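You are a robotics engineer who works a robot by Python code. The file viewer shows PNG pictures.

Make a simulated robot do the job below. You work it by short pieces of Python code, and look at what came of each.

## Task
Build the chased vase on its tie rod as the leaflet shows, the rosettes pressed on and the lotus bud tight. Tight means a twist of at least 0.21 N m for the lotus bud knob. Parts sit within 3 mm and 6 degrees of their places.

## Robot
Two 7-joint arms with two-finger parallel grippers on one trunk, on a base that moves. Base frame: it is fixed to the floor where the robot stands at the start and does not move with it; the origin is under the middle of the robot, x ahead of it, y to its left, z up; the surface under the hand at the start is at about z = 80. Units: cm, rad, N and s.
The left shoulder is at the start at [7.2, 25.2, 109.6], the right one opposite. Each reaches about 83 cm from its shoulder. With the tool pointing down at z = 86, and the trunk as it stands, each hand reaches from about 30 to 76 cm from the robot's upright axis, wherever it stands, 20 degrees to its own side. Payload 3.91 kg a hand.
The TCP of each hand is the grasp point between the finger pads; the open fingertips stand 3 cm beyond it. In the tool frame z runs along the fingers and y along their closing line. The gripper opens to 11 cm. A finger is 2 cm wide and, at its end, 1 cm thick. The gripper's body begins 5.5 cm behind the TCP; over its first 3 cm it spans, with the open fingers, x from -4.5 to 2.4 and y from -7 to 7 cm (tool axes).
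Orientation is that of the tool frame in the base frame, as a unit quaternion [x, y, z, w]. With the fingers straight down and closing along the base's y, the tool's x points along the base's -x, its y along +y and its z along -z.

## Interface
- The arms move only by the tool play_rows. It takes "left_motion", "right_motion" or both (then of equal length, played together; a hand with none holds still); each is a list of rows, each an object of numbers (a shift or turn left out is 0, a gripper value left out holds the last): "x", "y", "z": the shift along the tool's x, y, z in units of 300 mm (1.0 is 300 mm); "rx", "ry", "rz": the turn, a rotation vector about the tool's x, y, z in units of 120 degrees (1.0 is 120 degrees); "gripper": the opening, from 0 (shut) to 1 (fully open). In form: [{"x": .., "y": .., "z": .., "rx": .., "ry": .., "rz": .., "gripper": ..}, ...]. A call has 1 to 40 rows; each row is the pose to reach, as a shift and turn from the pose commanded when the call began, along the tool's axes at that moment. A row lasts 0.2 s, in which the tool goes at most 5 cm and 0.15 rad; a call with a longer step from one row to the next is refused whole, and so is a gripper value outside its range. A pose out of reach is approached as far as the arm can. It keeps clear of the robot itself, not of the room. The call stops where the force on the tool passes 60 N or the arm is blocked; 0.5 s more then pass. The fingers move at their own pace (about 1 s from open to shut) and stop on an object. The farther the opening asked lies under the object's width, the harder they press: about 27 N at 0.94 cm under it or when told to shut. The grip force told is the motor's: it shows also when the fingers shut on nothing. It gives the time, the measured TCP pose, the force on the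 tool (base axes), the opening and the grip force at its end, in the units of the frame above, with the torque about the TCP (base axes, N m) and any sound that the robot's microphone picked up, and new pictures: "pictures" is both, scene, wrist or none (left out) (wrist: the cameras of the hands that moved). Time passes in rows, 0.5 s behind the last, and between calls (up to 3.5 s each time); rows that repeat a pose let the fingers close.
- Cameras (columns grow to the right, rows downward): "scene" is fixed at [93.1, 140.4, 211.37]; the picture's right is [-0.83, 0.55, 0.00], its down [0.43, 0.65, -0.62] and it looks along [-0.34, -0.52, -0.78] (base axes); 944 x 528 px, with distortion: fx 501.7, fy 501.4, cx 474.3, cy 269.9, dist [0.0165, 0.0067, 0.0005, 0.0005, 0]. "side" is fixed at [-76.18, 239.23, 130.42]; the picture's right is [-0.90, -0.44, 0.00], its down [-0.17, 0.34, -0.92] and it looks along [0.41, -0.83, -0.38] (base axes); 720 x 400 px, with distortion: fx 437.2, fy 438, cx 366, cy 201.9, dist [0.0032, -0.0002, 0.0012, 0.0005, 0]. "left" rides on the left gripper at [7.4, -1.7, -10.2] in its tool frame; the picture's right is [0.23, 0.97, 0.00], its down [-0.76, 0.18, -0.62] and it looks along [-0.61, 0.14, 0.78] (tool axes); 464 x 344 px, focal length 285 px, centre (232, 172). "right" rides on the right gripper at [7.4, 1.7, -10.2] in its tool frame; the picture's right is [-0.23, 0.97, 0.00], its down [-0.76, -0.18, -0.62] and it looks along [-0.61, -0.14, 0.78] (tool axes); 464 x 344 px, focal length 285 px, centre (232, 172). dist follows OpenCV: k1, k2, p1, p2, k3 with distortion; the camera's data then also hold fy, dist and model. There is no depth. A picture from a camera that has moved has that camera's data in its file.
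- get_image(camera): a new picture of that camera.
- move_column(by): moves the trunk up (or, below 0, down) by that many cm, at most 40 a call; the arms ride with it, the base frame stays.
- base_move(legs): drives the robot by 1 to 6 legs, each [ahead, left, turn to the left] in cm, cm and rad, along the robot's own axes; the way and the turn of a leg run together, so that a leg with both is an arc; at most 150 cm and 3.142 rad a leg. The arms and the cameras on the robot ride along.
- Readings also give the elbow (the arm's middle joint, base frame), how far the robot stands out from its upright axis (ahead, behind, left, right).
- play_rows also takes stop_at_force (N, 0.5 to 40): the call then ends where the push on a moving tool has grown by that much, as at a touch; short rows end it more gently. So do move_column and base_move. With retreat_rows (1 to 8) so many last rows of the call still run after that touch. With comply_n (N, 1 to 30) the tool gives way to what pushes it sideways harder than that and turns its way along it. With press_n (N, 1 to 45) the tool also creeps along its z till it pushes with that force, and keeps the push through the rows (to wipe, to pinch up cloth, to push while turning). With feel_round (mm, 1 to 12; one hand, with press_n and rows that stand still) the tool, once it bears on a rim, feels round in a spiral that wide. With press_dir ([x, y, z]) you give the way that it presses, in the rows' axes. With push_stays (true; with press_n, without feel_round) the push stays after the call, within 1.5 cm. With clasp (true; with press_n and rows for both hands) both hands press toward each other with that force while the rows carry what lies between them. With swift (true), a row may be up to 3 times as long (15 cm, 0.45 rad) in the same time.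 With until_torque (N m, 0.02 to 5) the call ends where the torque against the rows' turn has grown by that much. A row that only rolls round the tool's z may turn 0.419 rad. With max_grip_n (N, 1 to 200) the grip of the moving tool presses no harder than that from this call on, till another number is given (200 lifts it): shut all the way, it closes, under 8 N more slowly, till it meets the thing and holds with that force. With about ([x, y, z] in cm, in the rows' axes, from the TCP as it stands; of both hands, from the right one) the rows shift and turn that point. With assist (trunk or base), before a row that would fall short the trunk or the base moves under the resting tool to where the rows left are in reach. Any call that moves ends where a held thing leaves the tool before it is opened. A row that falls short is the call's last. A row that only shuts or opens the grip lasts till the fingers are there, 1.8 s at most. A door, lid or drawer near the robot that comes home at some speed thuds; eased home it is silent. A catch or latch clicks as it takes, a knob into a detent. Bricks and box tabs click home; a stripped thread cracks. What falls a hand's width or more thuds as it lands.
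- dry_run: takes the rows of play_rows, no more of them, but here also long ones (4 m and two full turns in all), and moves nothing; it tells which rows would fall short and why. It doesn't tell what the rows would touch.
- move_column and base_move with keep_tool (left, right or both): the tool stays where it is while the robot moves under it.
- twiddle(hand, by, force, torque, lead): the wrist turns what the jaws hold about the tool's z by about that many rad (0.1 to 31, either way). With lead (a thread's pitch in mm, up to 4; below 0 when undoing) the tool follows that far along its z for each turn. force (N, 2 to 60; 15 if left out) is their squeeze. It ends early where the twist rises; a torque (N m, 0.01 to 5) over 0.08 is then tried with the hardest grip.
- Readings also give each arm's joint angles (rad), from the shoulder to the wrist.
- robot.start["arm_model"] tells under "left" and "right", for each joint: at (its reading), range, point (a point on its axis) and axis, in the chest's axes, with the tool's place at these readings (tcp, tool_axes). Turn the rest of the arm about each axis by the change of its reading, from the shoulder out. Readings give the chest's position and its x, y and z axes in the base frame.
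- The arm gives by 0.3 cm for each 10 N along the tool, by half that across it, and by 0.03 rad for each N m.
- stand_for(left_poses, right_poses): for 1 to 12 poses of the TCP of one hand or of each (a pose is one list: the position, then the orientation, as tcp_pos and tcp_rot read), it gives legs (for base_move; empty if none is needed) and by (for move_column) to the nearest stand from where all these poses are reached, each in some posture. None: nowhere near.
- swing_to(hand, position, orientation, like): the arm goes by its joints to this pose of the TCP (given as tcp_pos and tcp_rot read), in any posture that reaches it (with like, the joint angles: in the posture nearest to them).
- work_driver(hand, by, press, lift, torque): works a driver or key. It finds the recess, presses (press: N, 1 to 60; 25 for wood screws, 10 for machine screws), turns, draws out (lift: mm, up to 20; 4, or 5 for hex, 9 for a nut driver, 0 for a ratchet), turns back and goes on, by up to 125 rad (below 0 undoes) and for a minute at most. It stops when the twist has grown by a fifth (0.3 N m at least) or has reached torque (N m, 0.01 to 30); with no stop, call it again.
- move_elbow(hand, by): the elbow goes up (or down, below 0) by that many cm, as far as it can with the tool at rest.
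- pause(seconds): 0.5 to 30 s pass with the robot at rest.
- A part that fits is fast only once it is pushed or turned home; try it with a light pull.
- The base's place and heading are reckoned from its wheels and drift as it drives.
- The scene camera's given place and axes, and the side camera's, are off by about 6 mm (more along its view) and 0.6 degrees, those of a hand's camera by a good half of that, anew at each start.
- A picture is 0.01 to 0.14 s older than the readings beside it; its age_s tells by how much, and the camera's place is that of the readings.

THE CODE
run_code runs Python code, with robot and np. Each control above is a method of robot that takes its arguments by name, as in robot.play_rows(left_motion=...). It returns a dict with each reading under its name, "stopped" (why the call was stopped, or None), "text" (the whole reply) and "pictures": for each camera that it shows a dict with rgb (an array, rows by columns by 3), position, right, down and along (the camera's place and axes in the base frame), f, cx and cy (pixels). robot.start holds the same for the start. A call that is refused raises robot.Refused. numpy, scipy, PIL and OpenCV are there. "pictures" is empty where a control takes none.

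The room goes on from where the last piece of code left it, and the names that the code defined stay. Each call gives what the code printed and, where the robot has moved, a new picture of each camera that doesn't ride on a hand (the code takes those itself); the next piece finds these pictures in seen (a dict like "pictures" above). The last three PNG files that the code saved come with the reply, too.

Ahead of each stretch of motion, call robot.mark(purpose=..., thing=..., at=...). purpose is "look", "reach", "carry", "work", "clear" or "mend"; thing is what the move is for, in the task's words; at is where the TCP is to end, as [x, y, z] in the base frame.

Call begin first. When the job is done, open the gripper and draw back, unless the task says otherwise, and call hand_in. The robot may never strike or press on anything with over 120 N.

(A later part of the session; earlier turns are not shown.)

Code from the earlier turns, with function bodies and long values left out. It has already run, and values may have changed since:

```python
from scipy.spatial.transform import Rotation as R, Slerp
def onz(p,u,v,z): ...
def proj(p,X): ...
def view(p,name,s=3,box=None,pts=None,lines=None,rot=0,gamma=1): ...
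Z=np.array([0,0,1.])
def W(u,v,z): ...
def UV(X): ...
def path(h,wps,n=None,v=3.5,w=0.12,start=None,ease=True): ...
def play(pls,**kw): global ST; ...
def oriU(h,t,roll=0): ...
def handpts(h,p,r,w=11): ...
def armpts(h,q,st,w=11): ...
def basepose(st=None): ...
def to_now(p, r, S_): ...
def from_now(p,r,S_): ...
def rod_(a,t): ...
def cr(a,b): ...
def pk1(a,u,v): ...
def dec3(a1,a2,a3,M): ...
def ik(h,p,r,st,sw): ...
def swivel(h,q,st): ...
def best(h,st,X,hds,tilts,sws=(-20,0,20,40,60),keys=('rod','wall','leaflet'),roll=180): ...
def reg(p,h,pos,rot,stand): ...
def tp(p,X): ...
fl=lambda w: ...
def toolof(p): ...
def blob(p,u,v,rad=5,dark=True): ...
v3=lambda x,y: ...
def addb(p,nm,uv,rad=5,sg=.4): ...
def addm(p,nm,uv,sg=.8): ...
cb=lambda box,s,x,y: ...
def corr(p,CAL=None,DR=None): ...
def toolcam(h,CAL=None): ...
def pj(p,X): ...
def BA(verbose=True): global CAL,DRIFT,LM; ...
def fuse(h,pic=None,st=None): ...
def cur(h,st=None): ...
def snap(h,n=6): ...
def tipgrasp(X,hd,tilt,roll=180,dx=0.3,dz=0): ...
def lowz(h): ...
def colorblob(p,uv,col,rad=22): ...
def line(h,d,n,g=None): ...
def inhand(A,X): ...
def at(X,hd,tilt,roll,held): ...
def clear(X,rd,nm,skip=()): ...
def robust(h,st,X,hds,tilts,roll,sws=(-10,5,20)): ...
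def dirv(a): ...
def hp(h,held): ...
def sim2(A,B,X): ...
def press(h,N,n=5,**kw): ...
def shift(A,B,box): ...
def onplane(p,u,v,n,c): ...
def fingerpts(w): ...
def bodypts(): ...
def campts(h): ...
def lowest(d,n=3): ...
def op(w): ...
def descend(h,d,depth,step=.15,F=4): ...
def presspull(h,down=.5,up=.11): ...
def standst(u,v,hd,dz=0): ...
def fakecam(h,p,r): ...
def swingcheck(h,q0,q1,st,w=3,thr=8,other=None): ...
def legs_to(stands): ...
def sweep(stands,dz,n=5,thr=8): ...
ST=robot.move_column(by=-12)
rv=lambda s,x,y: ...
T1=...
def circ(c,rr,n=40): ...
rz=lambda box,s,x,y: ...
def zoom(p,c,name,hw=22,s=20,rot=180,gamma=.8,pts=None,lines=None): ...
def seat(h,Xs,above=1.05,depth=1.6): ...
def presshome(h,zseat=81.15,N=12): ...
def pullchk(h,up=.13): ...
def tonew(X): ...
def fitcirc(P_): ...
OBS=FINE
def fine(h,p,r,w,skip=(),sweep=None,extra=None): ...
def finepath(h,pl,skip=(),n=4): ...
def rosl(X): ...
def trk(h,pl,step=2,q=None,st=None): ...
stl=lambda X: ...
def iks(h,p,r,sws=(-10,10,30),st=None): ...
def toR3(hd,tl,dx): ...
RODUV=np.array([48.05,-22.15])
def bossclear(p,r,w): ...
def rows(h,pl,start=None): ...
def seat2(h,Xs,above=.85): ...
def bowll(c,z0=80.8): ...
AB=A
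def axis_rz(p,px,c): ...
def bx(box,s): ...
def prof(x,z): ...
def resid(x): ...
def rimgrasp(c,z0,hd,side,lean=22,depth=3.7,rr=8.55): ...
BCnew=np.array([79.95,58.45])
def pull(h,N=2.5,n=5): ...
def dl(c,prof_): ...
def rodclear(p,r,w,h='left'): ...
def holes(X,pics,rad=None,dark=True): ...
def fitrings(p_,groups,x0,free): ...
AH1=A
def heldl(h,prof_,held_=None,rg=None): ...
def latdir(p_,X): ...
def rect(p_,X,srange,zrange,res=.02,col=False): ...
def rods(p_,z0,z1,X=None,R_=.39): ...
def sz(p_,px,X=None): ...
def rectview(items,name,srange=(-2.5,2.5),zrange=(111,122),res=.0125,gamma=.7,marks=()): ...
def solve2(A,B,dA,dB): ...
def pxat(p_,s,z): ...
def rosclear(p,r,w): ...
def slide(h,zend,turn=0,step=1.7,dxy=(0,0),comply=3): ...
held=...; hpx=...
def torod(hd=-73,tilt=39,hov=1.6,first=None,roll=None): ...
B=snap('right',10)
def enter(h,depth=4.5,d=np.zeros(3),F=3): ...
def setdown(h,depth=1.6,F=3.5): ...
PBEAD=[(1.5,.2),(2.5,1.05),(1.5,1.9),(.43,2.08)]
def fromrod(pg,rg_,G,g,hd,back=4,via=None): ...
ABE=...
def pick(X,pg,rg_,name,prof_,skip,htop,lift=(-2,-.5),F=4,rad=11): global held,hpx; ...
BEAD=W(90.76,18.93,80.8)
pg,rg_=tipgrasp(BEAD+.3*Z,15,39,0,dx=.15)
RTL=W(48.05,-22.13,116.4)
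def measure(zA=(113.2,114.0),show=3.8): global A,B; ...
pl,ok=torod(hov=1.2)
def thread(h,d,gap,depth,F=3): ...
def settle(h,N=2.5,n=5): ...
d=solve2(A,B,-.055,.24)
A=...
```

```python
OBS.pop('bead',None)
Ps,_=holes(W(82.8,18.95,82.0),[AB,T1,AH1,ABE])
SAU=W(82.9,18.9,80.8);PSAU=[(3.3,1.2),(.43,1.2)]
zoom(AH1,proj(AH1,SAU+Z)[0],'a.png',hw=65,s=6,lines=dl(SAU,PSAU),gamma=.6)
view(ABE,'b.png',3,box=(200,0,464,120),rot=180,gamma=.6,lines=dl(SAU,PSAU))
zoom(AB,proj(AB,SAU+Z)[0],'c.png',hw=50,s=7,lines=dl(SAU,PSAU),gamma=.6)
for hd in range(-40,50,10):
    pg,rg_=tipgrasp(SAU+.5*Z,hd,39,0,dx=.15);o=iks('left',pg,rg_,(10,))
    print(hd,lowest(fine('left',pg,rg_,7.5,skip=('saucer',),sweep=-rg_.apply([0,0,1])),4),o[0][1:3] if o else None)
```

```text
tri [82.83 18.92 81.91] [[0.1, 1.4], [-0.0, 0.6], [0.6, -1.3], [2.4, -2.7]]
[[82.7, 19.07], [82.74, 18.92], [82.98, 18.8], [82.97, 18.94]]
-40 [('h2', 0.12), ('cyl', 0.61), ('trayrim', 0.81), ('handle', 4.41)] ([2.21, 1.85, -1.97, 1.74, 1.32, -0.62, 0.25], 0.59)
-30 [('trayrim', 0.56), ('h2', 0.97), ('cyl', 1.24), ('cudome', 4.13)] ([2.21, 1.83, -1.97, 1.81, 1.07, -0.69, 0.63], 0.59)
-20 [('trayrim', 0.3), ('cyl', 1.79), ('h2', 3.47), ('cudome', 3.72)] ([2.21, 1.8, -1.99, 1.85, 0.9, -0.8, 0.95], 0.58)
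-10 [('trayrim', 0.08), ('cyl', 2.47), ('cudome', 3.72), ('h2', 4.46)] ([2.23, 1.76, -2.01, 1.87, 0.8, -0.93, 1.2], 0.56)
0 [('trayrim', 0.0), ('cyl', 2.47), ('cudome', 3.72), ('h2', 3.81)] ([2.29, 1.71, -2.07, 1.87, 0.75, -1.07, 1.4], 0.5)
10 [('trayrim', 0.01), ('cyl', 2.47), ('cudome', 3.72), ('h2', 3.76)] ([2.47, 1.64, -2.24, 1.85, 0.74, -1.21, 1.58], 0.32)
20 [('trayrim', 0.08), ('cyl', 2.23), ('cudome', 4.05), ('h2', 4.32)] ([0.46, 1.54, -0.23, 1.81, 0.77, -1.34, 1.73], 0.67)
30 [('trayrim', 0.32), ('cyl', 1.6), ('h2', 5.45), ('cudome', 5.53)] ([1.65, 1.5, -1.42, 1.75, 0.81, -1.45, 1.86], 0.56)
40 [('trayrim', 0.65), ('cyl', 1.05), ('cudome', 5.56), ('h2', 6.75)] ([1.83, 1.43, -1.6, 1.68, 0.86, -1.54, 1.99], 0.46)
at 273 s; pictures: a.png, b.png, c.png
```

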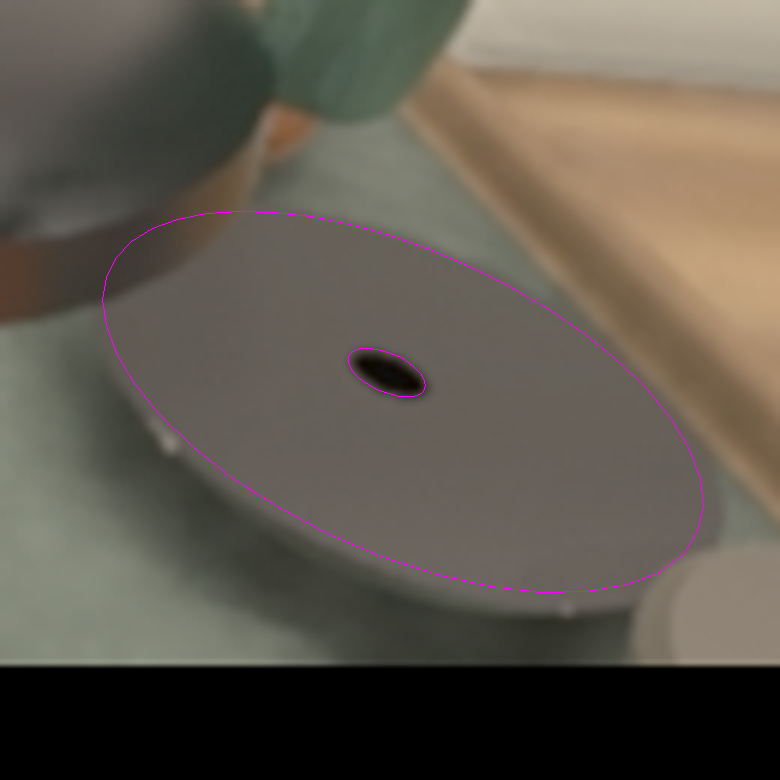

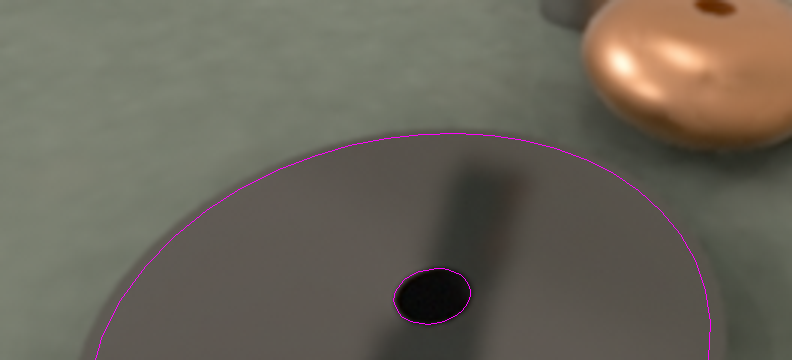

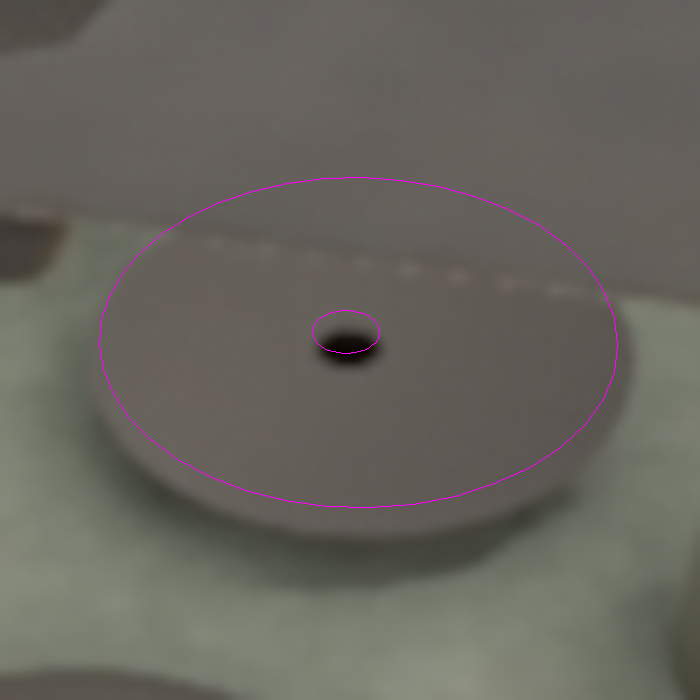

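```python
m_=bx((0,0,464,344),2.5);print([UV(onz(ABE,*m_(*q),80.8)).round(2) for q in [(806,657),(745,855)]])
SAU=W(82.9,18.9,80.8);PSAU=[(3.47,1.17),(.43,1.17)]
G=7.7/11
pg,rg_=tipgrasp(SAU+.52*Z,-30,39,0,dx=.12)
pl,ok=fromrod(pg,rg_,G,6.0/11,-30,via=[(W(68,15,96),oriU(-45,30,0),G)]);finepath('left',pl+[(pg,rg_,G)],skip=('saucer',))
if ok:
    robot.mark(purpose='reach',thing='black saucer',at=pg.tolist())
    play({'left':pl})
    A=snap('left',8);ASA=A
    view(A,'a.png',2.5,rot=180,gamma=.8,lines=dl(SAU,PSAU))
    holes(SAU+1.17*Z,[A,ABE,AH1])
```

```text
[array([93.96, 14.09, 80.8 ]), array([86.61, 14.01, 80.8 ])]
18
left n 15 err 0.01 0.000 q [ 1.71  1.91 -1.54  1.92  1.12 -0.63  0.71] margin 0.12 j4 dq 0.19 elb [ 50.  48. 113.] {'table': (4.8, 'finger', 14), 'h2': (4.2, 'cam', 14), 'cyl': (1.9, 'finger', 14)}
every row is in reach
[('trayrim', (0.5, 18)), ('h2', (0.97, 18)), ('cyl', (1.28, 17)), ('cudome', (4.15, 18))]
t 277.4 stopped: None
left pos [82.01  7.04 87.31] uv [79.58 21.04 87.31] F [-0.3, -0.8, -0.1] M [0.02, 0.02, -0.01] w 7.67 g 0.0 elbow uv [ 49.92  48.44 113.04] q [1.686, 1.915, -1.52, 1.925, 1.124, -0.623, 0.719]
  > left joints allow a turn about the tool's z of: [6.283, -2.443]
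tri [82.89 18.87 81.96] [[0.0, 1.0], [0.3, -1.3], [0.2, -0.3]]
[[82.78, 18.91], [82.94, 18.91], [82.92, 18.84]]
at 277 s; pictures: scene, side, a.png
```

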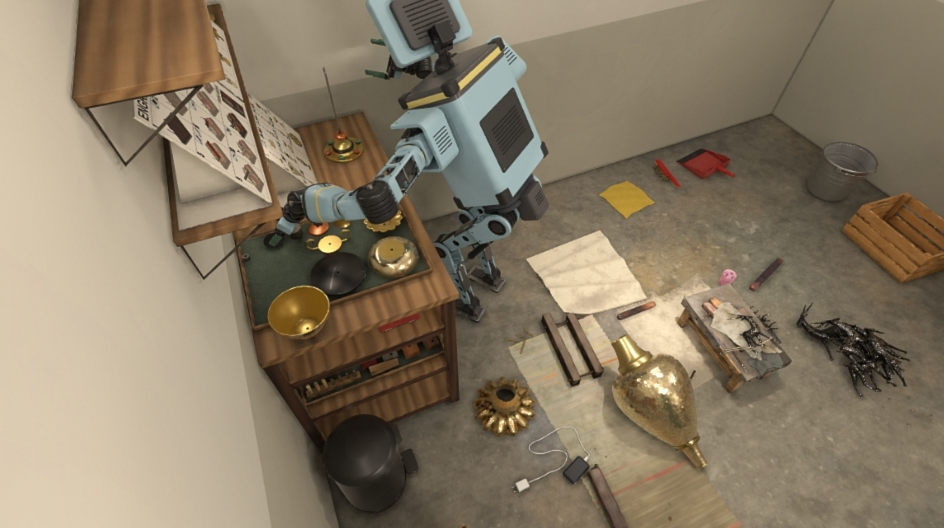

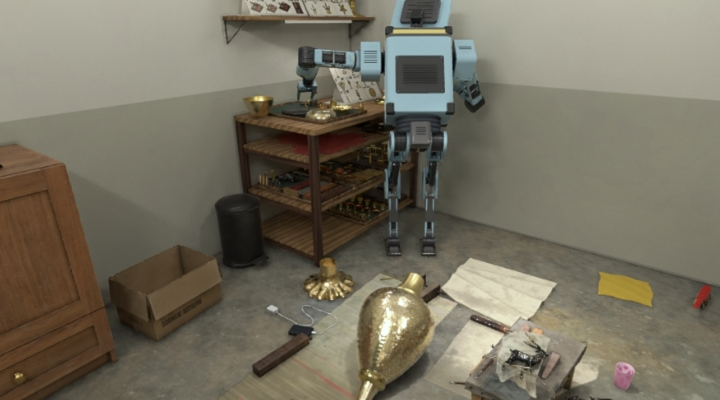

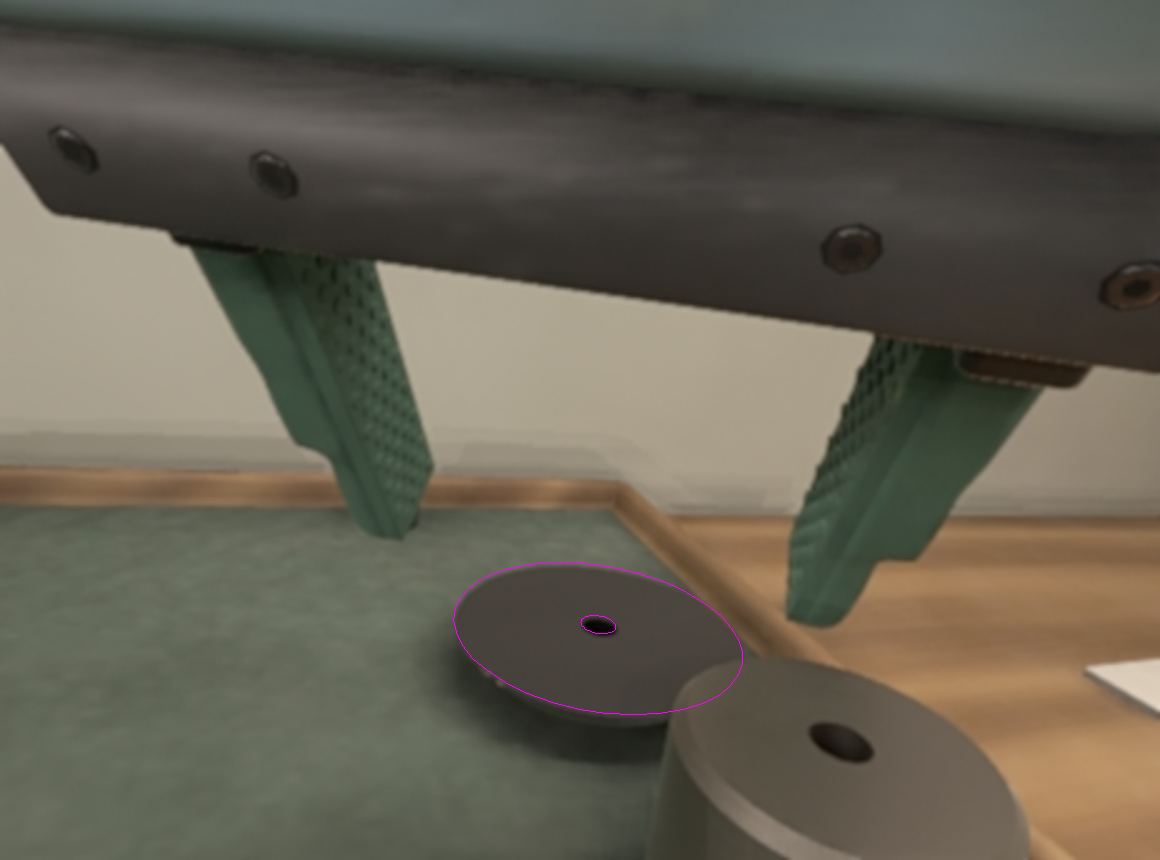

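```python
SAU=W(82.85,18.9,80.8)
pg,rg_=tipgrasp(SAU+.45*Z,-30,39,0,dx=.12)
pick(SAU,pg,rg_,'black saucer',PSAU,('saucer',),1.17,lift=(-.5,0))
```

```text
[('trayrim', (0.45, 6)), ('h2', (0.99, 6)), ('cyl', (1.15, 0)), ('cudome', (4.08, 6))]
t 279.5 stopped: None
left pos [83.85  5.06 84.22] uv [81.73 19.4  84.22] F [-1.2, 0.6, 0.6] M [-0.01, -0.02, -0.02] w 7.67 g 0.0 elbow uv [ 52.15  46.06 111.57] q [1.66, 1.806, -1.559, 1.815, 1.072, -0.569, 0.764]
  > left joints allow a turn about the tool's z of: [6.283, -2.269]
lowz 81.31523000507751 err [0.07 0.12 0.03]
t 280.4 stopped: None
left pos [83.88  5.06 84.22] uv [81.76 19.41 84.22] F [0.1, 0.0, 0.2] M [-0.01, -0.01, 0.0] w 6.9 g 26.8 elbow uv [ 52.15  46.06 111.57] q [1.66, 1.806, -1.559, 1.813, 1.063, -0.564, 0.771]
  > left joints allow a turn about the tool's z of: [6.283, -2.269]
[1.22 0.06 3.38] 81.29734773566571
(np.float64(227.04660803104082), np.float64(125.65399010164485))
t 281.9 stopped: None
left pos [83.46  5.21 90.18] uv [81.32 19.48 90.18] F [0.2, -0.3, -0.3] M [0.03, 0.03, 0.0] w 6.9 g 27.1 elbow uv [ 50.58  47.95 112.58] q [1.735, 1.873, -1.459, 1.878, 1.199, -0.719, 0.641]
  > left joints allow a turn about the tool's z of: [6.283, -2.443]
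(np.float64(227.05166098519604), np.float64(125.7177165610367))
at 282 s; pictures: scene, side, b.png, a.png
```

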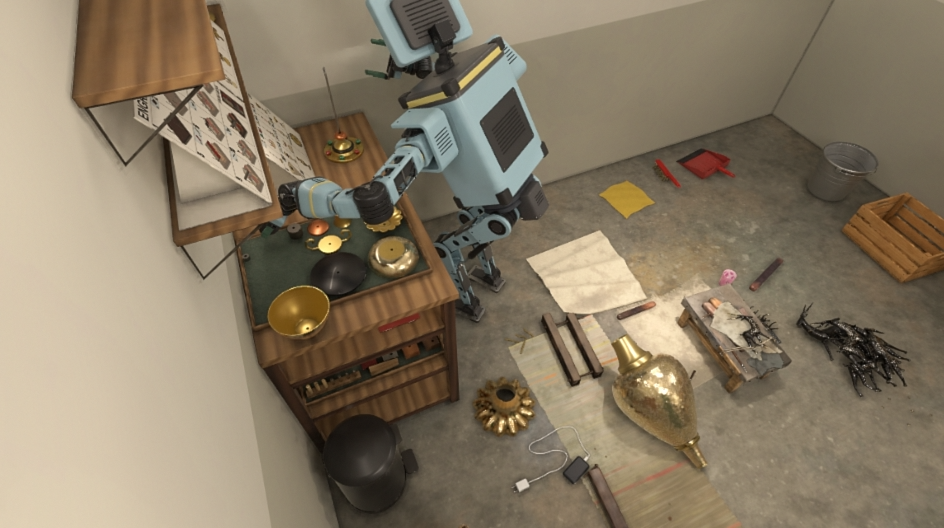

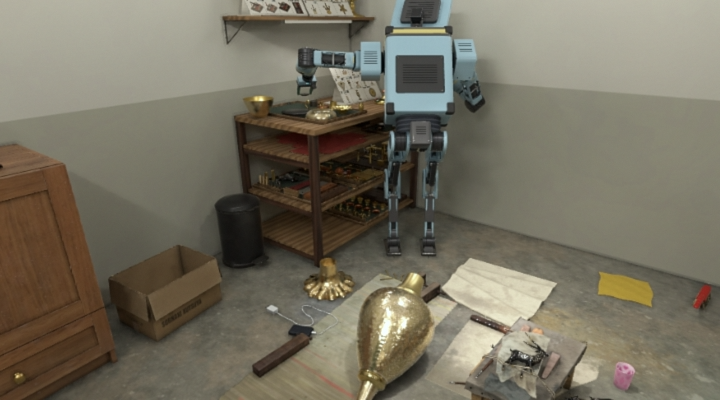

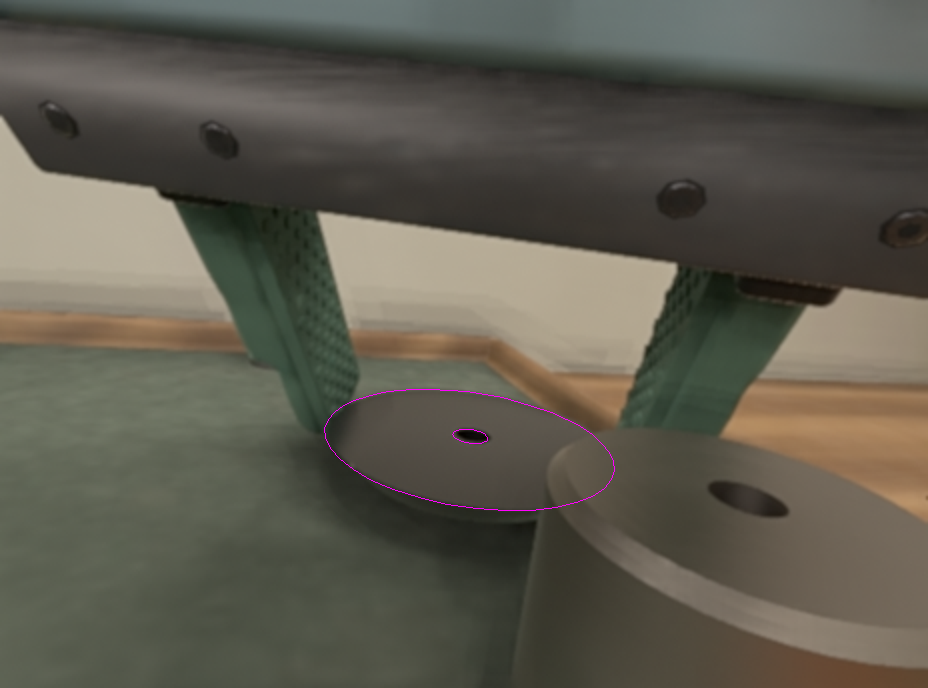

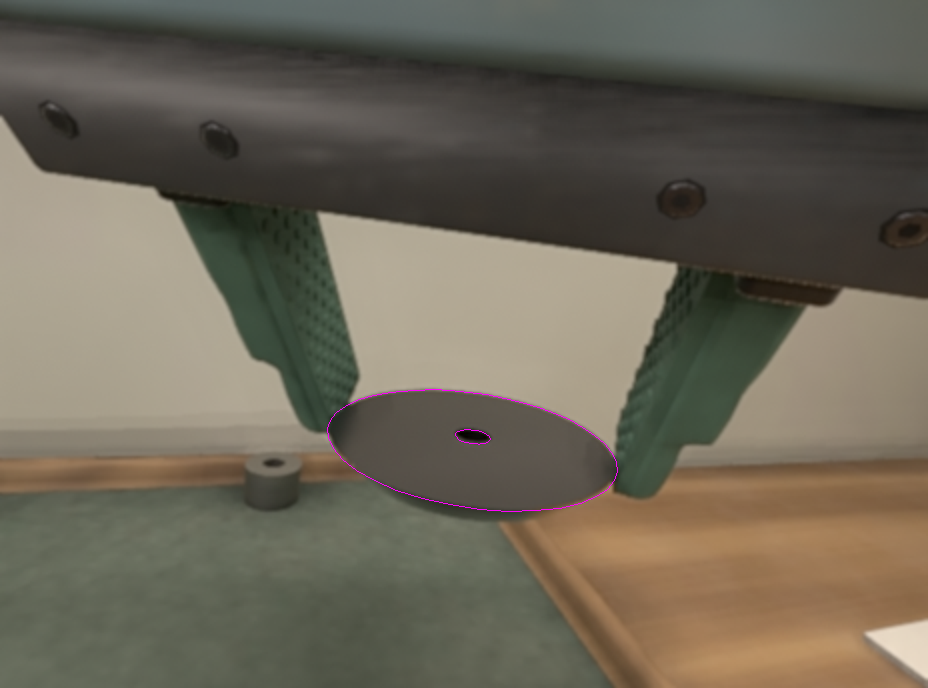

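```python
RTL=W(48.08,-22.19,116.4)
pl,ok=torod(hov=1.2)
if ok:
    play({'left':pl});print(measure((113.0,114.0)))
```

```text
left n 18 err 0.03 0.000 q [ 2.27  0.58 -0.95  1.8   1.34 -1.79  0.79] margin 0.16 j6 dq 0.17 elb [ 58.  10. 116.] {'rod': (3.1, 'finger', 17)}
every row is in reach
[[53.8, -8.1, 117.0], [51.7, -11.0, 118.6], [50.0, -14.4, 118.9], [48.8, -18.4, 118.6], [48.3, -21.1, 118.3], [48.1, -22.2, 117.6]]
t 285.9 stopped: None
left pos [ 43.23 -28.91 121.24] uv [ 47.56 -21.05 121.24] F [0.5, 0.0, -1.2] M [-0.02, 0.01, -0.01] w 6.9 g 26.4 elbow uv [ 58.53  10.71 117.35] q [2.314, 0.6, -1.009, 1.789, 1.386, -1.745, 0.791]
  > left joints allow a turn about the tool's z of: [3.665, -2.269]
[ 47.88 -22.16 117.73]
A rod (np.float64(-0.02), np.float64(0.38)) hole (0.106, 118.91) | B rod (np.float64(-0.12), np.float64(0.36)) (np.float64(-0.16), np.float64(0.36)) hole (-0.15, 117.73)
(np.float64(-0.126), np.float64(0.03), 117.73)
at 286 s; pictures: scene, side, a.png
```

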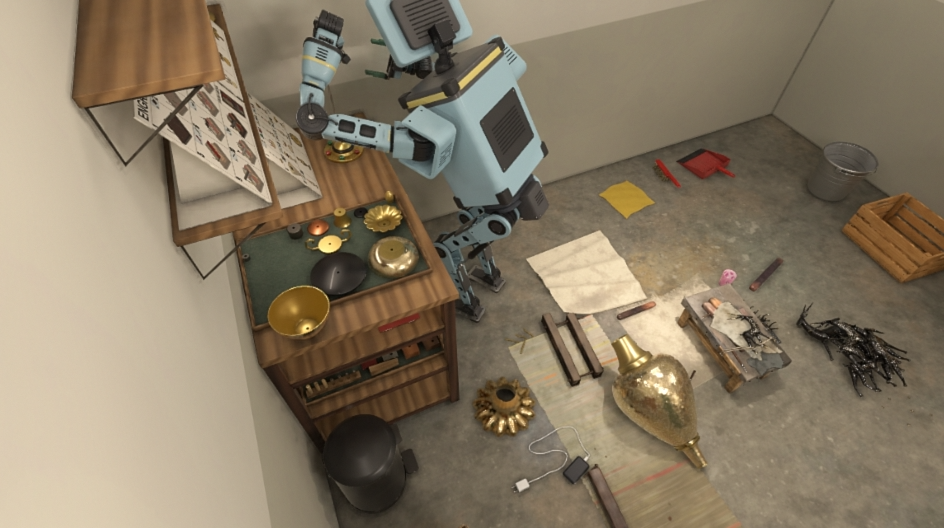

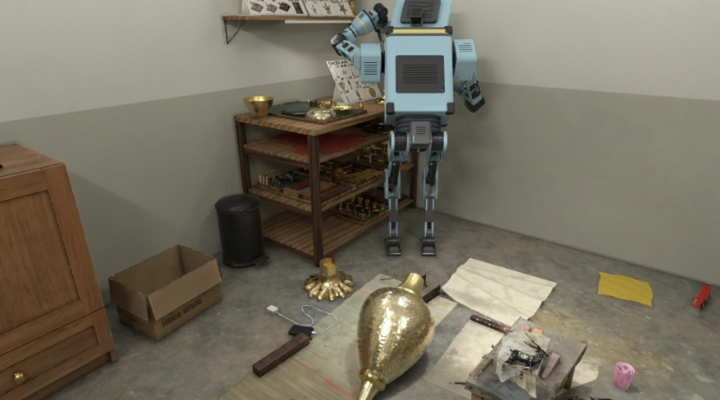

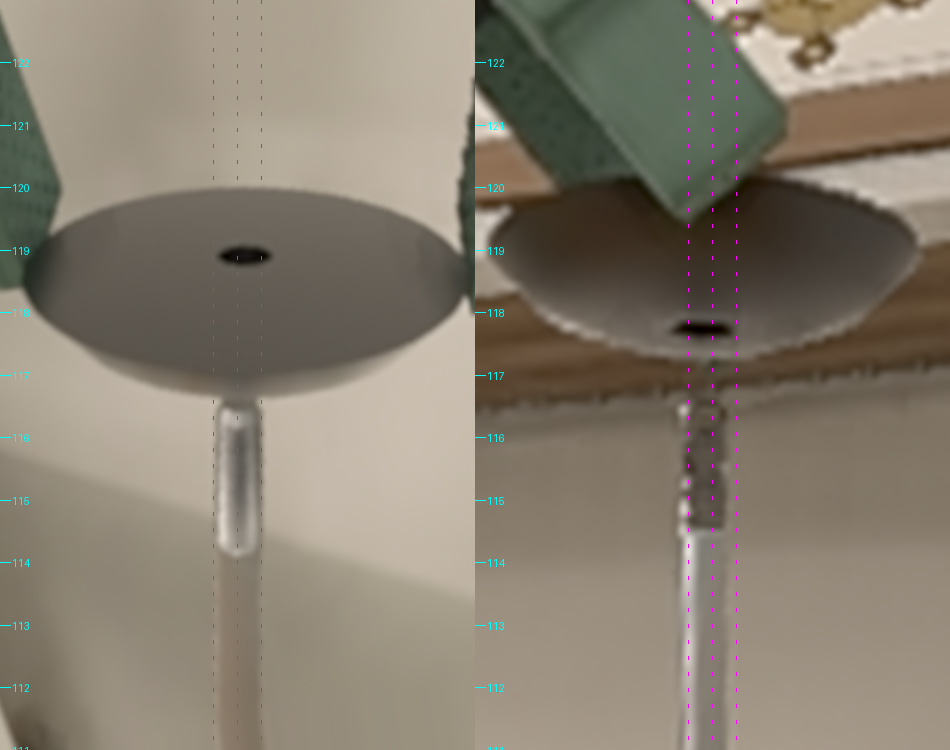

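```python
d=solve2(A,B,-.10,.0);print(UV(d))
robot.mark(purpose='carry',thing='black saucer, down the rod',at=(cur('left')[0]-29*Z).tolist())
A=thread('left',d,1.3,2.7)
if ST['stopped'] is None:
    A=slide('left',89.15,turn=5,dxy=(0.03,0))
    if ST['stopped'] is None: A=settle('left')
view(A,'a.png',2,rot=180,gamma=.8,lines=heldl('left',PSAU))
```

```text
[0.09 0.03 0.  ]
t 288.1 stopped: stopped in row 9 (left hand): the force on the tool changed by as much as was asked; the commanded pose now lies on the row's line, as far along as the tool got
left pos [ 43.31 -28.83 119.73] uv [ 47.62 -20.95 119.73] F [0.7, 0.0, -0.4] M [0.02, -0.01, -0.01] w 6.9 g 27.0 elbow uv [ 58.81  10.8  116.49] q [2.285, 0.618, -1.011, 1.824, 1.374, -1.731, 0.801]
  > left joints allow a turn about the tool's z of: [3.84, -2.269]
  > stopped in row 9 (left hand): the force on the tool changed by as much as was asked; the commanded pose now lies on the row's line, as far along as the tool got
held at [ 47.98 -22.04 116.38]
at 288 s; pictures: scene, side, a.png
```

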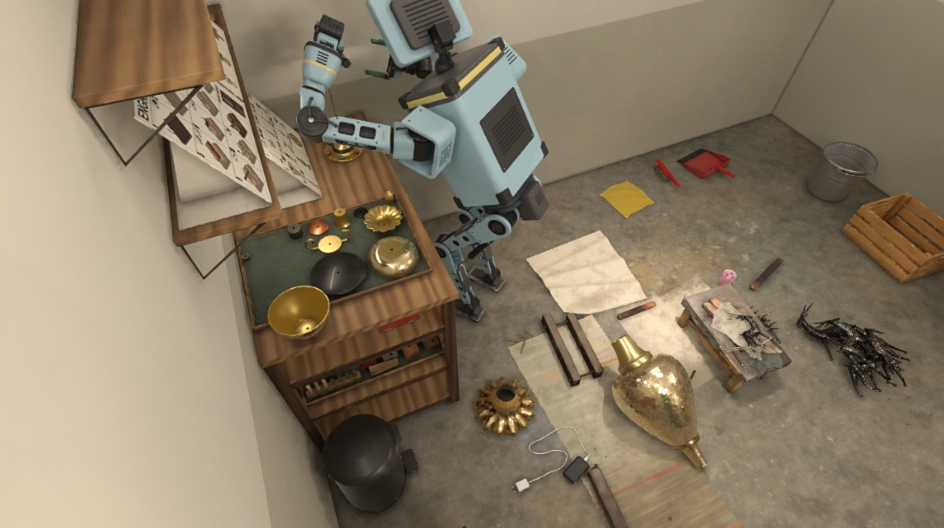

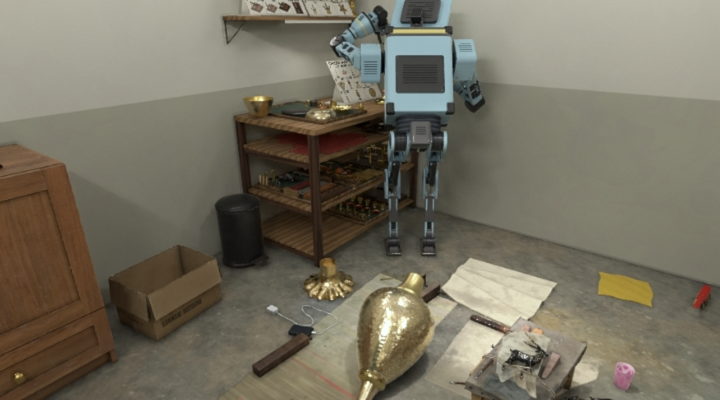

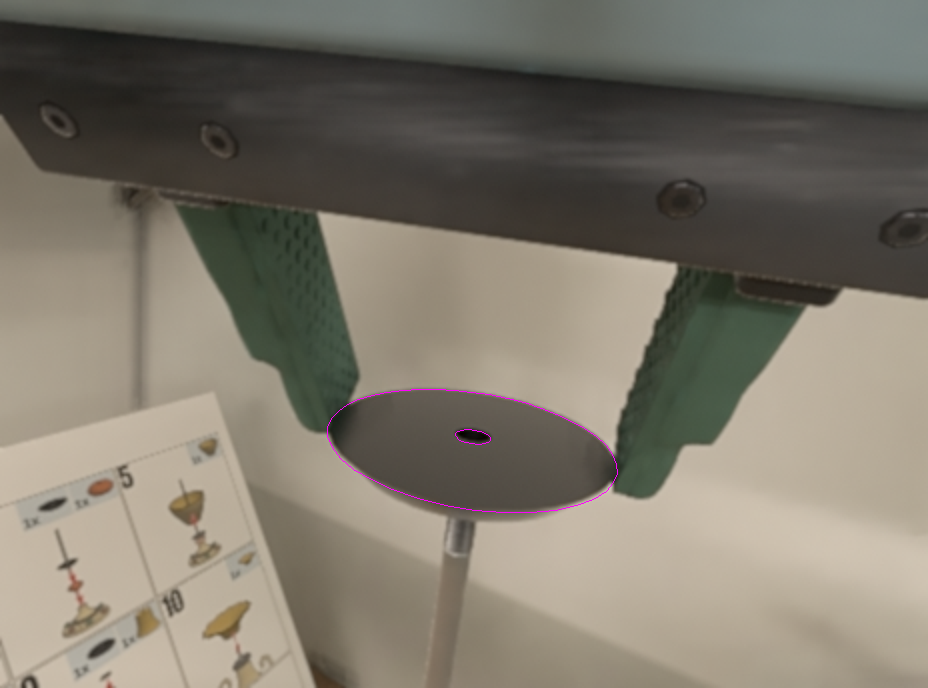

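```python
print(measure((113.0,114.0)))
rectview([A,B],'a.png',srange=(-4,4),zrange=(112,120),res=.012)
print(rods(A,114.3,115))
```

```text
[ 47.98 -22.04 116.38]
A rod (np.float64(0.02), np.float64(0.36)) hole (-0.035, 117.52) | B rod (np.float64(-0.12), np.float64(0.36)) (np.float64(-0.12), np.float64(0.36)) hole (-0.155, 116.12)
(np.float64(0.05500000000000001), np.float64(0.035), 116.12)
(np.float64(0.0), np.float64(0.38))
at 288 s; pictures: a.png
```

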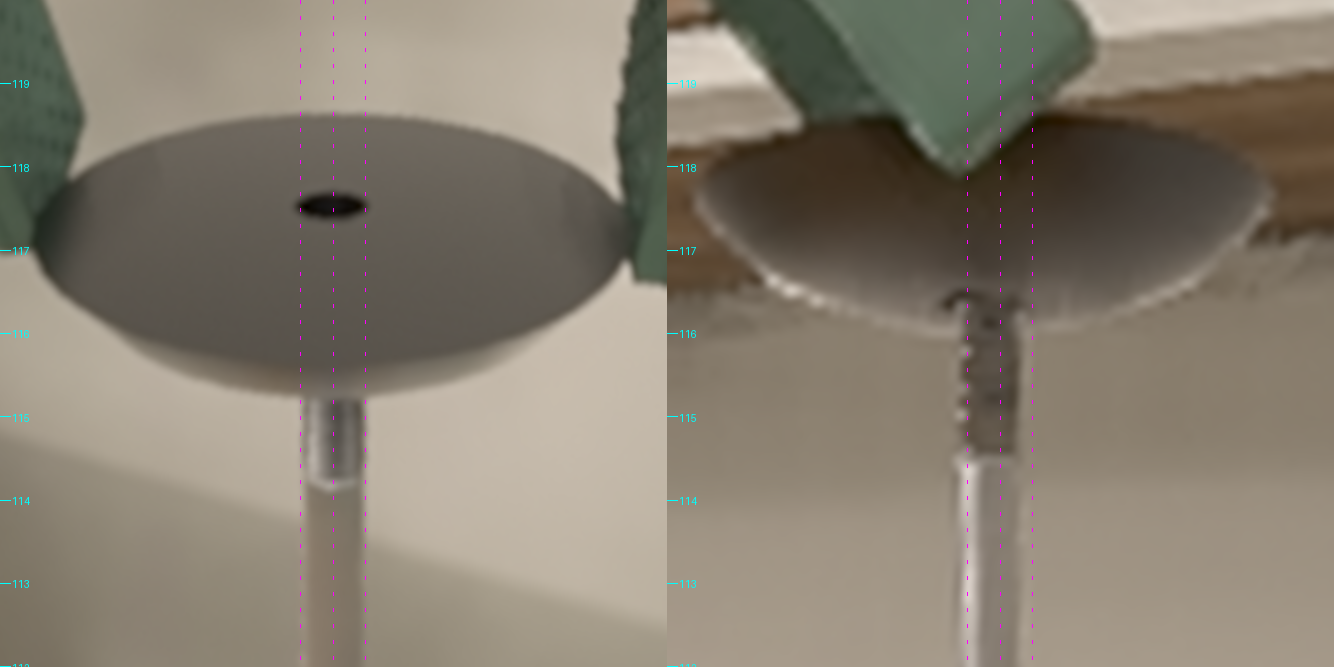

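```python
d=solve2(A,B,.035,.09);print(UV(d))
p,r=cur('left')
pl=[(p+d+.08*Z,r,None)]+[(p+d-z*Z,r,None) for z in [0,.12,.25,.4,.6,.8,1.1,1.5,2,2.5]]
play({'left':pl},stop_at_force=3);A=snap('left',4);print(UV(hp('left',held)))
if ST['stopped'] is None:
    A=slide('left',89.15,turn=5,dxy=(0.03,0))
    if ST['stopped'] is None: A=settle('left')
view(A,'a.png',2,rot=180,gamma=.8,lines=heldl('left',PSAU))
```

```text
[ 0.   -0.09  0.  ]
t 290.9 stopped: None
left pos [ 43.35 -28.79 117.25] uv [ 47.65 -20.91 117.25] F [0.0, 0.1, -0.9] M [0.02, 0.01, 0.01] w 6.9 g 27.3 elbow uv [ 59.34  11.42 115.18] q [2.232, 0.641, -1.021, 1.88, 1.342, -1.703, 0.822]
  > left joints allow a turn about the tool's z of: [3.84, -2.269]
[ 48.08 -22.11 113.82]
left n 17 err 0.01 0.000 q [ 1.78  0.76 -1.28  2.13  0.82 -1.41  1.06] margin 0.31 j6 dq 0.04 elb [ 60.  15. 102.] {'rod': (0.1, 'finger', 0)}
t 294.6 stopped: None
left pos [ 43.24 -29.04  92.61] uv [ 47.59 -21.17  92.61] F [0.2, 0.5, -0.7] M [0.05, -0.02, -0.03] w 6.9 g 26.9 elbow uv [ 59.98  14.77 101.76] q [1.737, 0.75, -1.229, 2.129, 0.813, -1.433, 1.033]
  > left joints allow a turn about the tool's z of: [4.712, -3.142]
held at [ 48.04 -22.25  89.21]
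t 295.9 stopped: None
left pos [ 43.29 -28.99  92.04] uv [ 47.63 -21.12  92.04] F [-1.0, 0.5, -0.3] M [0.0, -0.03, 0.01] w 6.9 g 26.9 elbow uv [ 59.74  15.08 100.96] q [1.728, 0.75, -1.232, 2.129, 0.801, -1.426, 1.033]
  > left joints allow a turn about the tool's z of: [4.712, -3.142]
held at [ 48.07 -22.21  88.67]
at 296 s; pictures: scene, side, a.png
```

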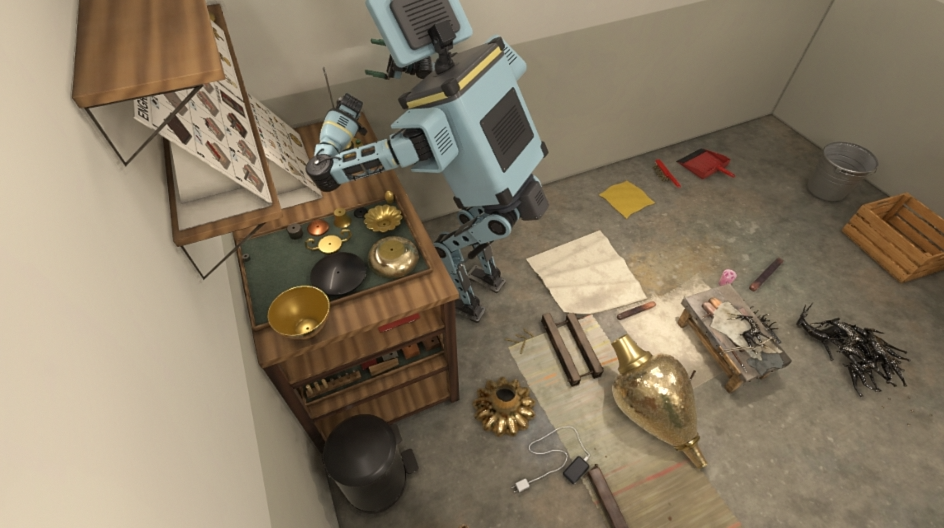

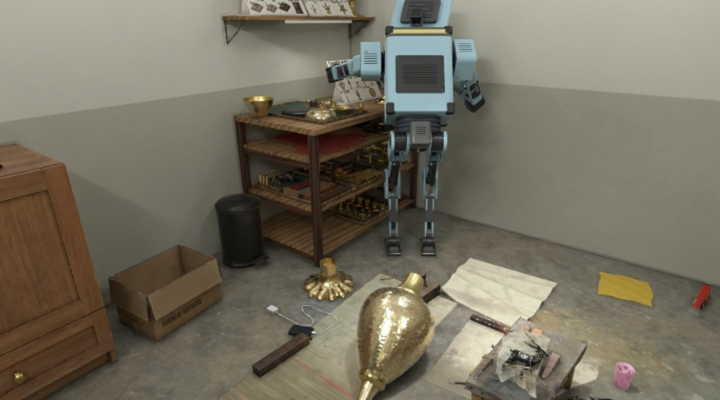

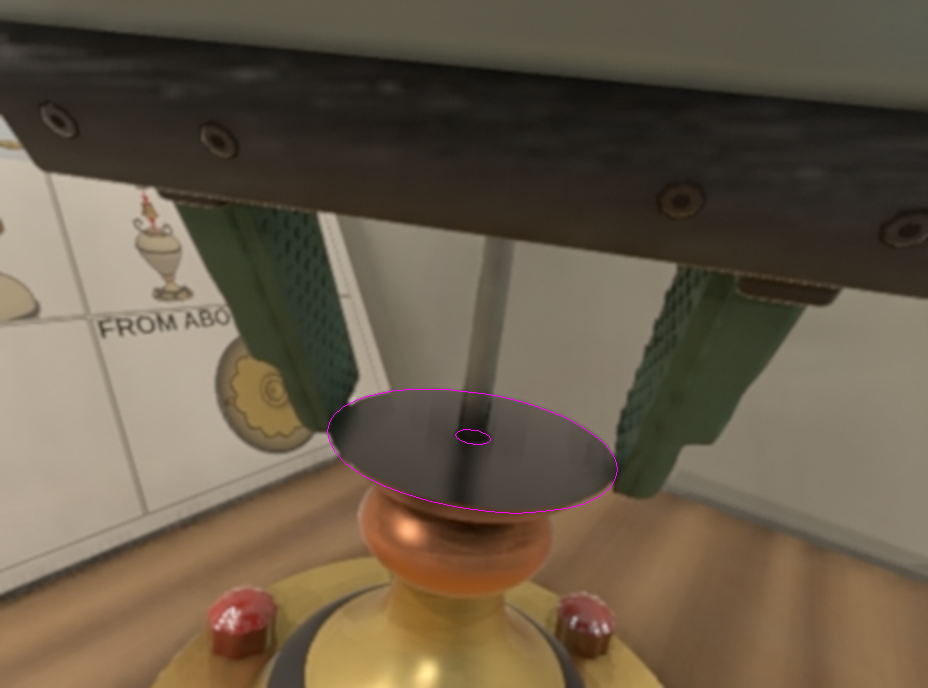

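```python
OBS.pop('saucer',None)
def rimgrasp(c,z0,hd,side,lean=23.6,depth=3.7,rr=8.62):
    r=oriU(hd,0,0)*R.from_euler('x',-side*lean,degrees=True)
    out=dirv(hd-90*side);rim=W(c[0],c[1],z0+10.11)+rr*out
    return rim+r.apply([0,0,depth]),r
p_,r_=rimgrasp(BCnew,80,-45,1);print(UV(p_))
def bestik(h,p,r,st,sws=range(-30,50,10)):
    o=iks(h,p,r,sws,st);return [(x[0],x[2]) for x in o]
for dz in(0,6,12,15):
    st=standst(3.56,13.77,-53.4,dz);print('dz',dz)
    for hd in(60,90,120,150):
        p_,r_=rimgrasp(BCnew,80,hd,-1);print('  pick',hd,bestik('left',p_,r_,st))
    for hd in(-40,-20,0,20,40):
        p_,r_=rimgrasp(RODUV,118,hd,-1);print('  top',hd,bestik('left',p_,r_,st))
        p_,r_=rimgrasp(RODUV,89.8,hd,-1);print('     low',hd,bestik('left',p_,r_,st))
```

```text
[74.9  53.4  86.72]
dz 0
  pick 60 [(-30, 0.28), (-20, 0.28), (-10, 0.28), (0, 0.29), (10, 0.31), (20, 0.33), (30, 0.35), (40, 0.31)]
  pick 90 [(-30, 0.14), (-20, 0.15), (-10, 0.16), (0, 0.17), (10, 0.19), (20, 0.21), (30, 0.23), (40, 0.26)]
  pick 120 [(-30, 0.18), (-20, 0.2), (-10, 0.22), (0, 0.24), (10, 0.26), (20, 0.27), (30, 0.29), (40, 0.31)]
  pick 150 [(-30, 0.13), (-20, 0.15), (-10, 0.07), (0, 0.0)]
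  top -40 [(-30, 0.01), (-20, 0.11), (-10, 0.2), (0, 0.21), (10, 0.09)]
     low -40 [(-30, 0.33), (-20, 0.47), (-10, 0.61), (0, 0.74), (10, 0.56), (20, 0.37), (30, 0.22), (40, 0.03)]
  top -20 [(-30, 0.04), (-20, 0.16), (-10, 0.27), (0, 0.17), (10, 0.02)]
     low -20 [(-30, 0.35), (-20, 0.49), (-10, 0.54), (0, 0.54), (10, 0.52), (20, 0.31), (30, 0.15), (40, 0.01)]
  top 0 [(-20, 0.11), (-10, 0.24), (0, 0.18), (10, 0.02)]
     low 0 [(-30, 0.28), (-20, 0.4), (-10, 0.4), (0, 0.4), (10, 0.4), (20, 0.31), (30, 0.14), (40, 0.01)]
  top 20 [(-10, 0.12), (0, 0.23), (10, 0.07)]
     low 20 [(-30, 0.14), (-20, 0.29), (-10, 0.34), (0, 0.34), (10, 0.32), (20, 0.29), (30, 0.19), (40, 0.05)]
  top 40 [(0, 0.09), (10, 0.15), (20, 0.01)]
     low 40 [(-20, 0.03)]
dz 6
  pick 60 [(-30, 0.27), (-20, 0.28), (-10, 0.3), (0, 0.32), (10, 0.35), (20, 0.38), (30, 0.42), (40, 0.33)]
  pick 90 [(-30, 0.12), (-20, 0.14), (-10, 0.17), (0, 0.21), (10, 0.24), (20, 0.28), (30, 0.32), (40, 0.36)]
  pick 120 [(-30, 0.15), (-20, 0.19), (-10, 0.23), (0, 0.28), (10, 0.32), (20, 0.36), (30, 0.4), (40, 0.36)]
  pick 150 [(-30, 0.12), (-20, 0.11), (-10, 0.03)]
  top -40 [(-30, 0.08), (-20, 0.19), (-10, 0.3), (0, 0.39), (10, 0.32), (20, 0.19), (30, 0.09)]
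     low -40 [(-30, 0.41), (-20, 0.55), (-10, 0.68), (0, 0.82), (10, 0.73), (20, 0.48), (30, 0.26), (40, 0.06)]
  top -20 [(-30, 0.11), (-20, 0.24), (-10, 0.36), (0, 0.42), (10, 0.25), (20, 0.11)]
     low -20 [(-30, 0.44), (-20, 0.58), (-10, 0.61), (0, 0.61), (10, 0.61), (20, 0.45), (30, 0.22), (40, 0.03)]
  top 0 [(-30, 0.06), (-20, 0.19), (-10, 0.33), (0, 0.42), (10, 0.25), (20, 0.08)]
     low 0 [(-30, 0.39), (-20, 0.46), (-10, 0.46), (0, 0.46), (10, 0.46), (20, 0.46), (30, 0.24), (40, 0.06)]
  top 20 [(-20, 0.07), (-10, 0.21), (0, 0.35), (10, 0.3), (20, 0.13)]
     low 20 [(-30, 0.26), (-20, 0.39), (-10, 0.4), (0, 0.37), (10, 0.31), (20, 0.26), (30, 0.21), (40, 0.14)]
  top 40 [(-10, 0.04), (0, 0.17), (10, 0.19), (20, 0.22), (30, 0.07)]
     low 40 [(-30, 0.11), (-20, 0.09), (-10, 0.01), (40, 0.0)]
dz 12
  pick 60 [(-30, 0.27), (-20, 0.3), (-10, 0.33), (0, 0.36), (10, 0.4), (20, 0.33), (30, 0.27), (40, 0.22)]
  pick 90 [(-30, 0.11), (-20, 0.15), (-10, 0.2), (0, 0.24), (10, 0.3), (20, 0.35), (30, 0.4), (40, 0.4)]
  pick 120 [(-30, 0.14), (-20, 0.2), (-10, 0.25), (0, 0.31), (10, 0.38), (20, 0.38), (30, 0.32), (40, 0.26)]
  pick 150 [(-30, 0.1), (-20, 0.09), (-10, 0.0), (40, 0.0)]
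  top -40 [(-30, 0.16), (-20, 0.27), (-10, 0.38), (0, 0.49), (10, 0.56), (20, 0.43), (30, 0.3), (40, 0.11)]
     low -40 [(-30, 0.51), (-20, 0.63), (-10, 0.76), (0, 0.89), (10, 0.76), (20, 0.52), (30, 0.3), (40, 0.11)]
  top -20 [(-30, 0.19), (-20, 0.32), (-10, 0.44), (0, 0.57), (10, 0.5), (20, 0.34), (30, 0.21), (40, 0.1)]
     low -20 [(-30, 0.55), (-20, 0.68), (-10, 0.72), (0, 0.72), (10, 0.72), (20, 0.48), (30, 0.26), (40, 0.07)]
  top 0 [(-30, 0.13), (-20, 0.27), (-10, 0.41), (0, 0.55), (10, 0.49), (20, 0.32), (30, 0.18), (40, 0.06)]
     low 0 [(-30, 0.51), (-20, 0.57), (-10, 0.57), (0, 0.57), (10, 0.57), (20, 0.47), (30, 0.26), (40, 0.08)]
  top 20 [(-30, 0.01), (-20, 0.15), (-10, 0.29), (0, 0.44), (10, 0.53), (20, 0.36), (30, 0.21), (40, 0.08)]
     low 20 [(-30, 0.4), (-20, 0.5), (-10, 0.49), (0, 0.4), (10, 0.32), (20, 0.24), (30, 0.17), (40, 0.08)]
  top 40 [(-10, 0.13), (0, 0.15), (10, 0.15), (20, 0.17), (30, 0.21), (40, 0.16)]
     low 40 [(-30, 0.25), (-20, 0.15), (-10, 0.05), (40, 0.06)]
dz 15
  pick 60 [(-30, 0.29), (-20, 0.32), (-10, 0.35), (0, 0.35), (10, 0.27), (20, 0.19), (30, 0.11), (40, 0.03)]
  pick 90 [(-30, 0.12), (-20, 0.16), (-10, 0.21), (0, 0.26), (10, 0.32), (20, 0.3), (30, 0.27), (40, 0.26)]
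  pick 120 [(-30, 0.14), (-20, 0.2), (-10, 0.26), (0, 0.3), (10, 0.27), (20, 0.26), (30, 0.28), (40, 0.22)]
  pick 150 [(-30, 0.09), (-20, 0.08), (40, 0.02)]
  top -40 [(-30, 0.19), (-20, 0.31), (-10, 0.42), (0, 0.53), (10, 0.63), (20, 0.51), (30, 0.3), (40, 0.11)]
     low -40 [(-30, 0.56), (-20, 0.68), (-10, 0.8), (0, 0.92), (10, 0.77), (20, 0.54), (30, 0.33), (40, 0.13)]
  top -20 [(-30, 0.22), (-20, 0.36), (-10, 0.49), (0, 0.61), (10, 0.63), (20, 0.47), (30, 0.28), (40, 0.09)]
     low -20 [(-30, 0.61), (-20, 0.73), (-10, 0.8), (0, 0.8), (10, 0.75), (20, 0.5), (30, 0.28), (40, 0.09)]
  top 0 [(-30, 0.17), (-20, 0.31), (-10, 0.45), (0, 0.59), (10, 0.62), (20, 0.45), (30, 0.3), (40, 0.14)]
     low 0 [(-30, 0.58), (-20, 0.64), (-10, 0.64), (0, 0.64), (10, 0.64), (20, 0.48), (30, 0.27), (40, 0.09)]
  top 20 [(-30, 0.05), (-20, 0.19), (-10, 0.33), (0, 0.48), (10, 0.57), (20, 0.48), (30, 0.33), (40, 0.2)]
     low 20 [(-30, 0.47), (-20, 0.57), (-10, 0.51), (0, 0.42), (10, 0.33), (20, 0.25), (30, 0.16), (40, 0.06)]
  top 40 [(-20, 0.03), (-10, 0.16), (0, 0.14), (10, 0.14), (20, 0.15), (30, 0.18), (40, 0.22)]
     low 40 [(-30, 0.29), (-20, 0.17), (-10, 0.07), (40, 0.08)]
at 296 s; pictures: none, as the robot has not moved
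```

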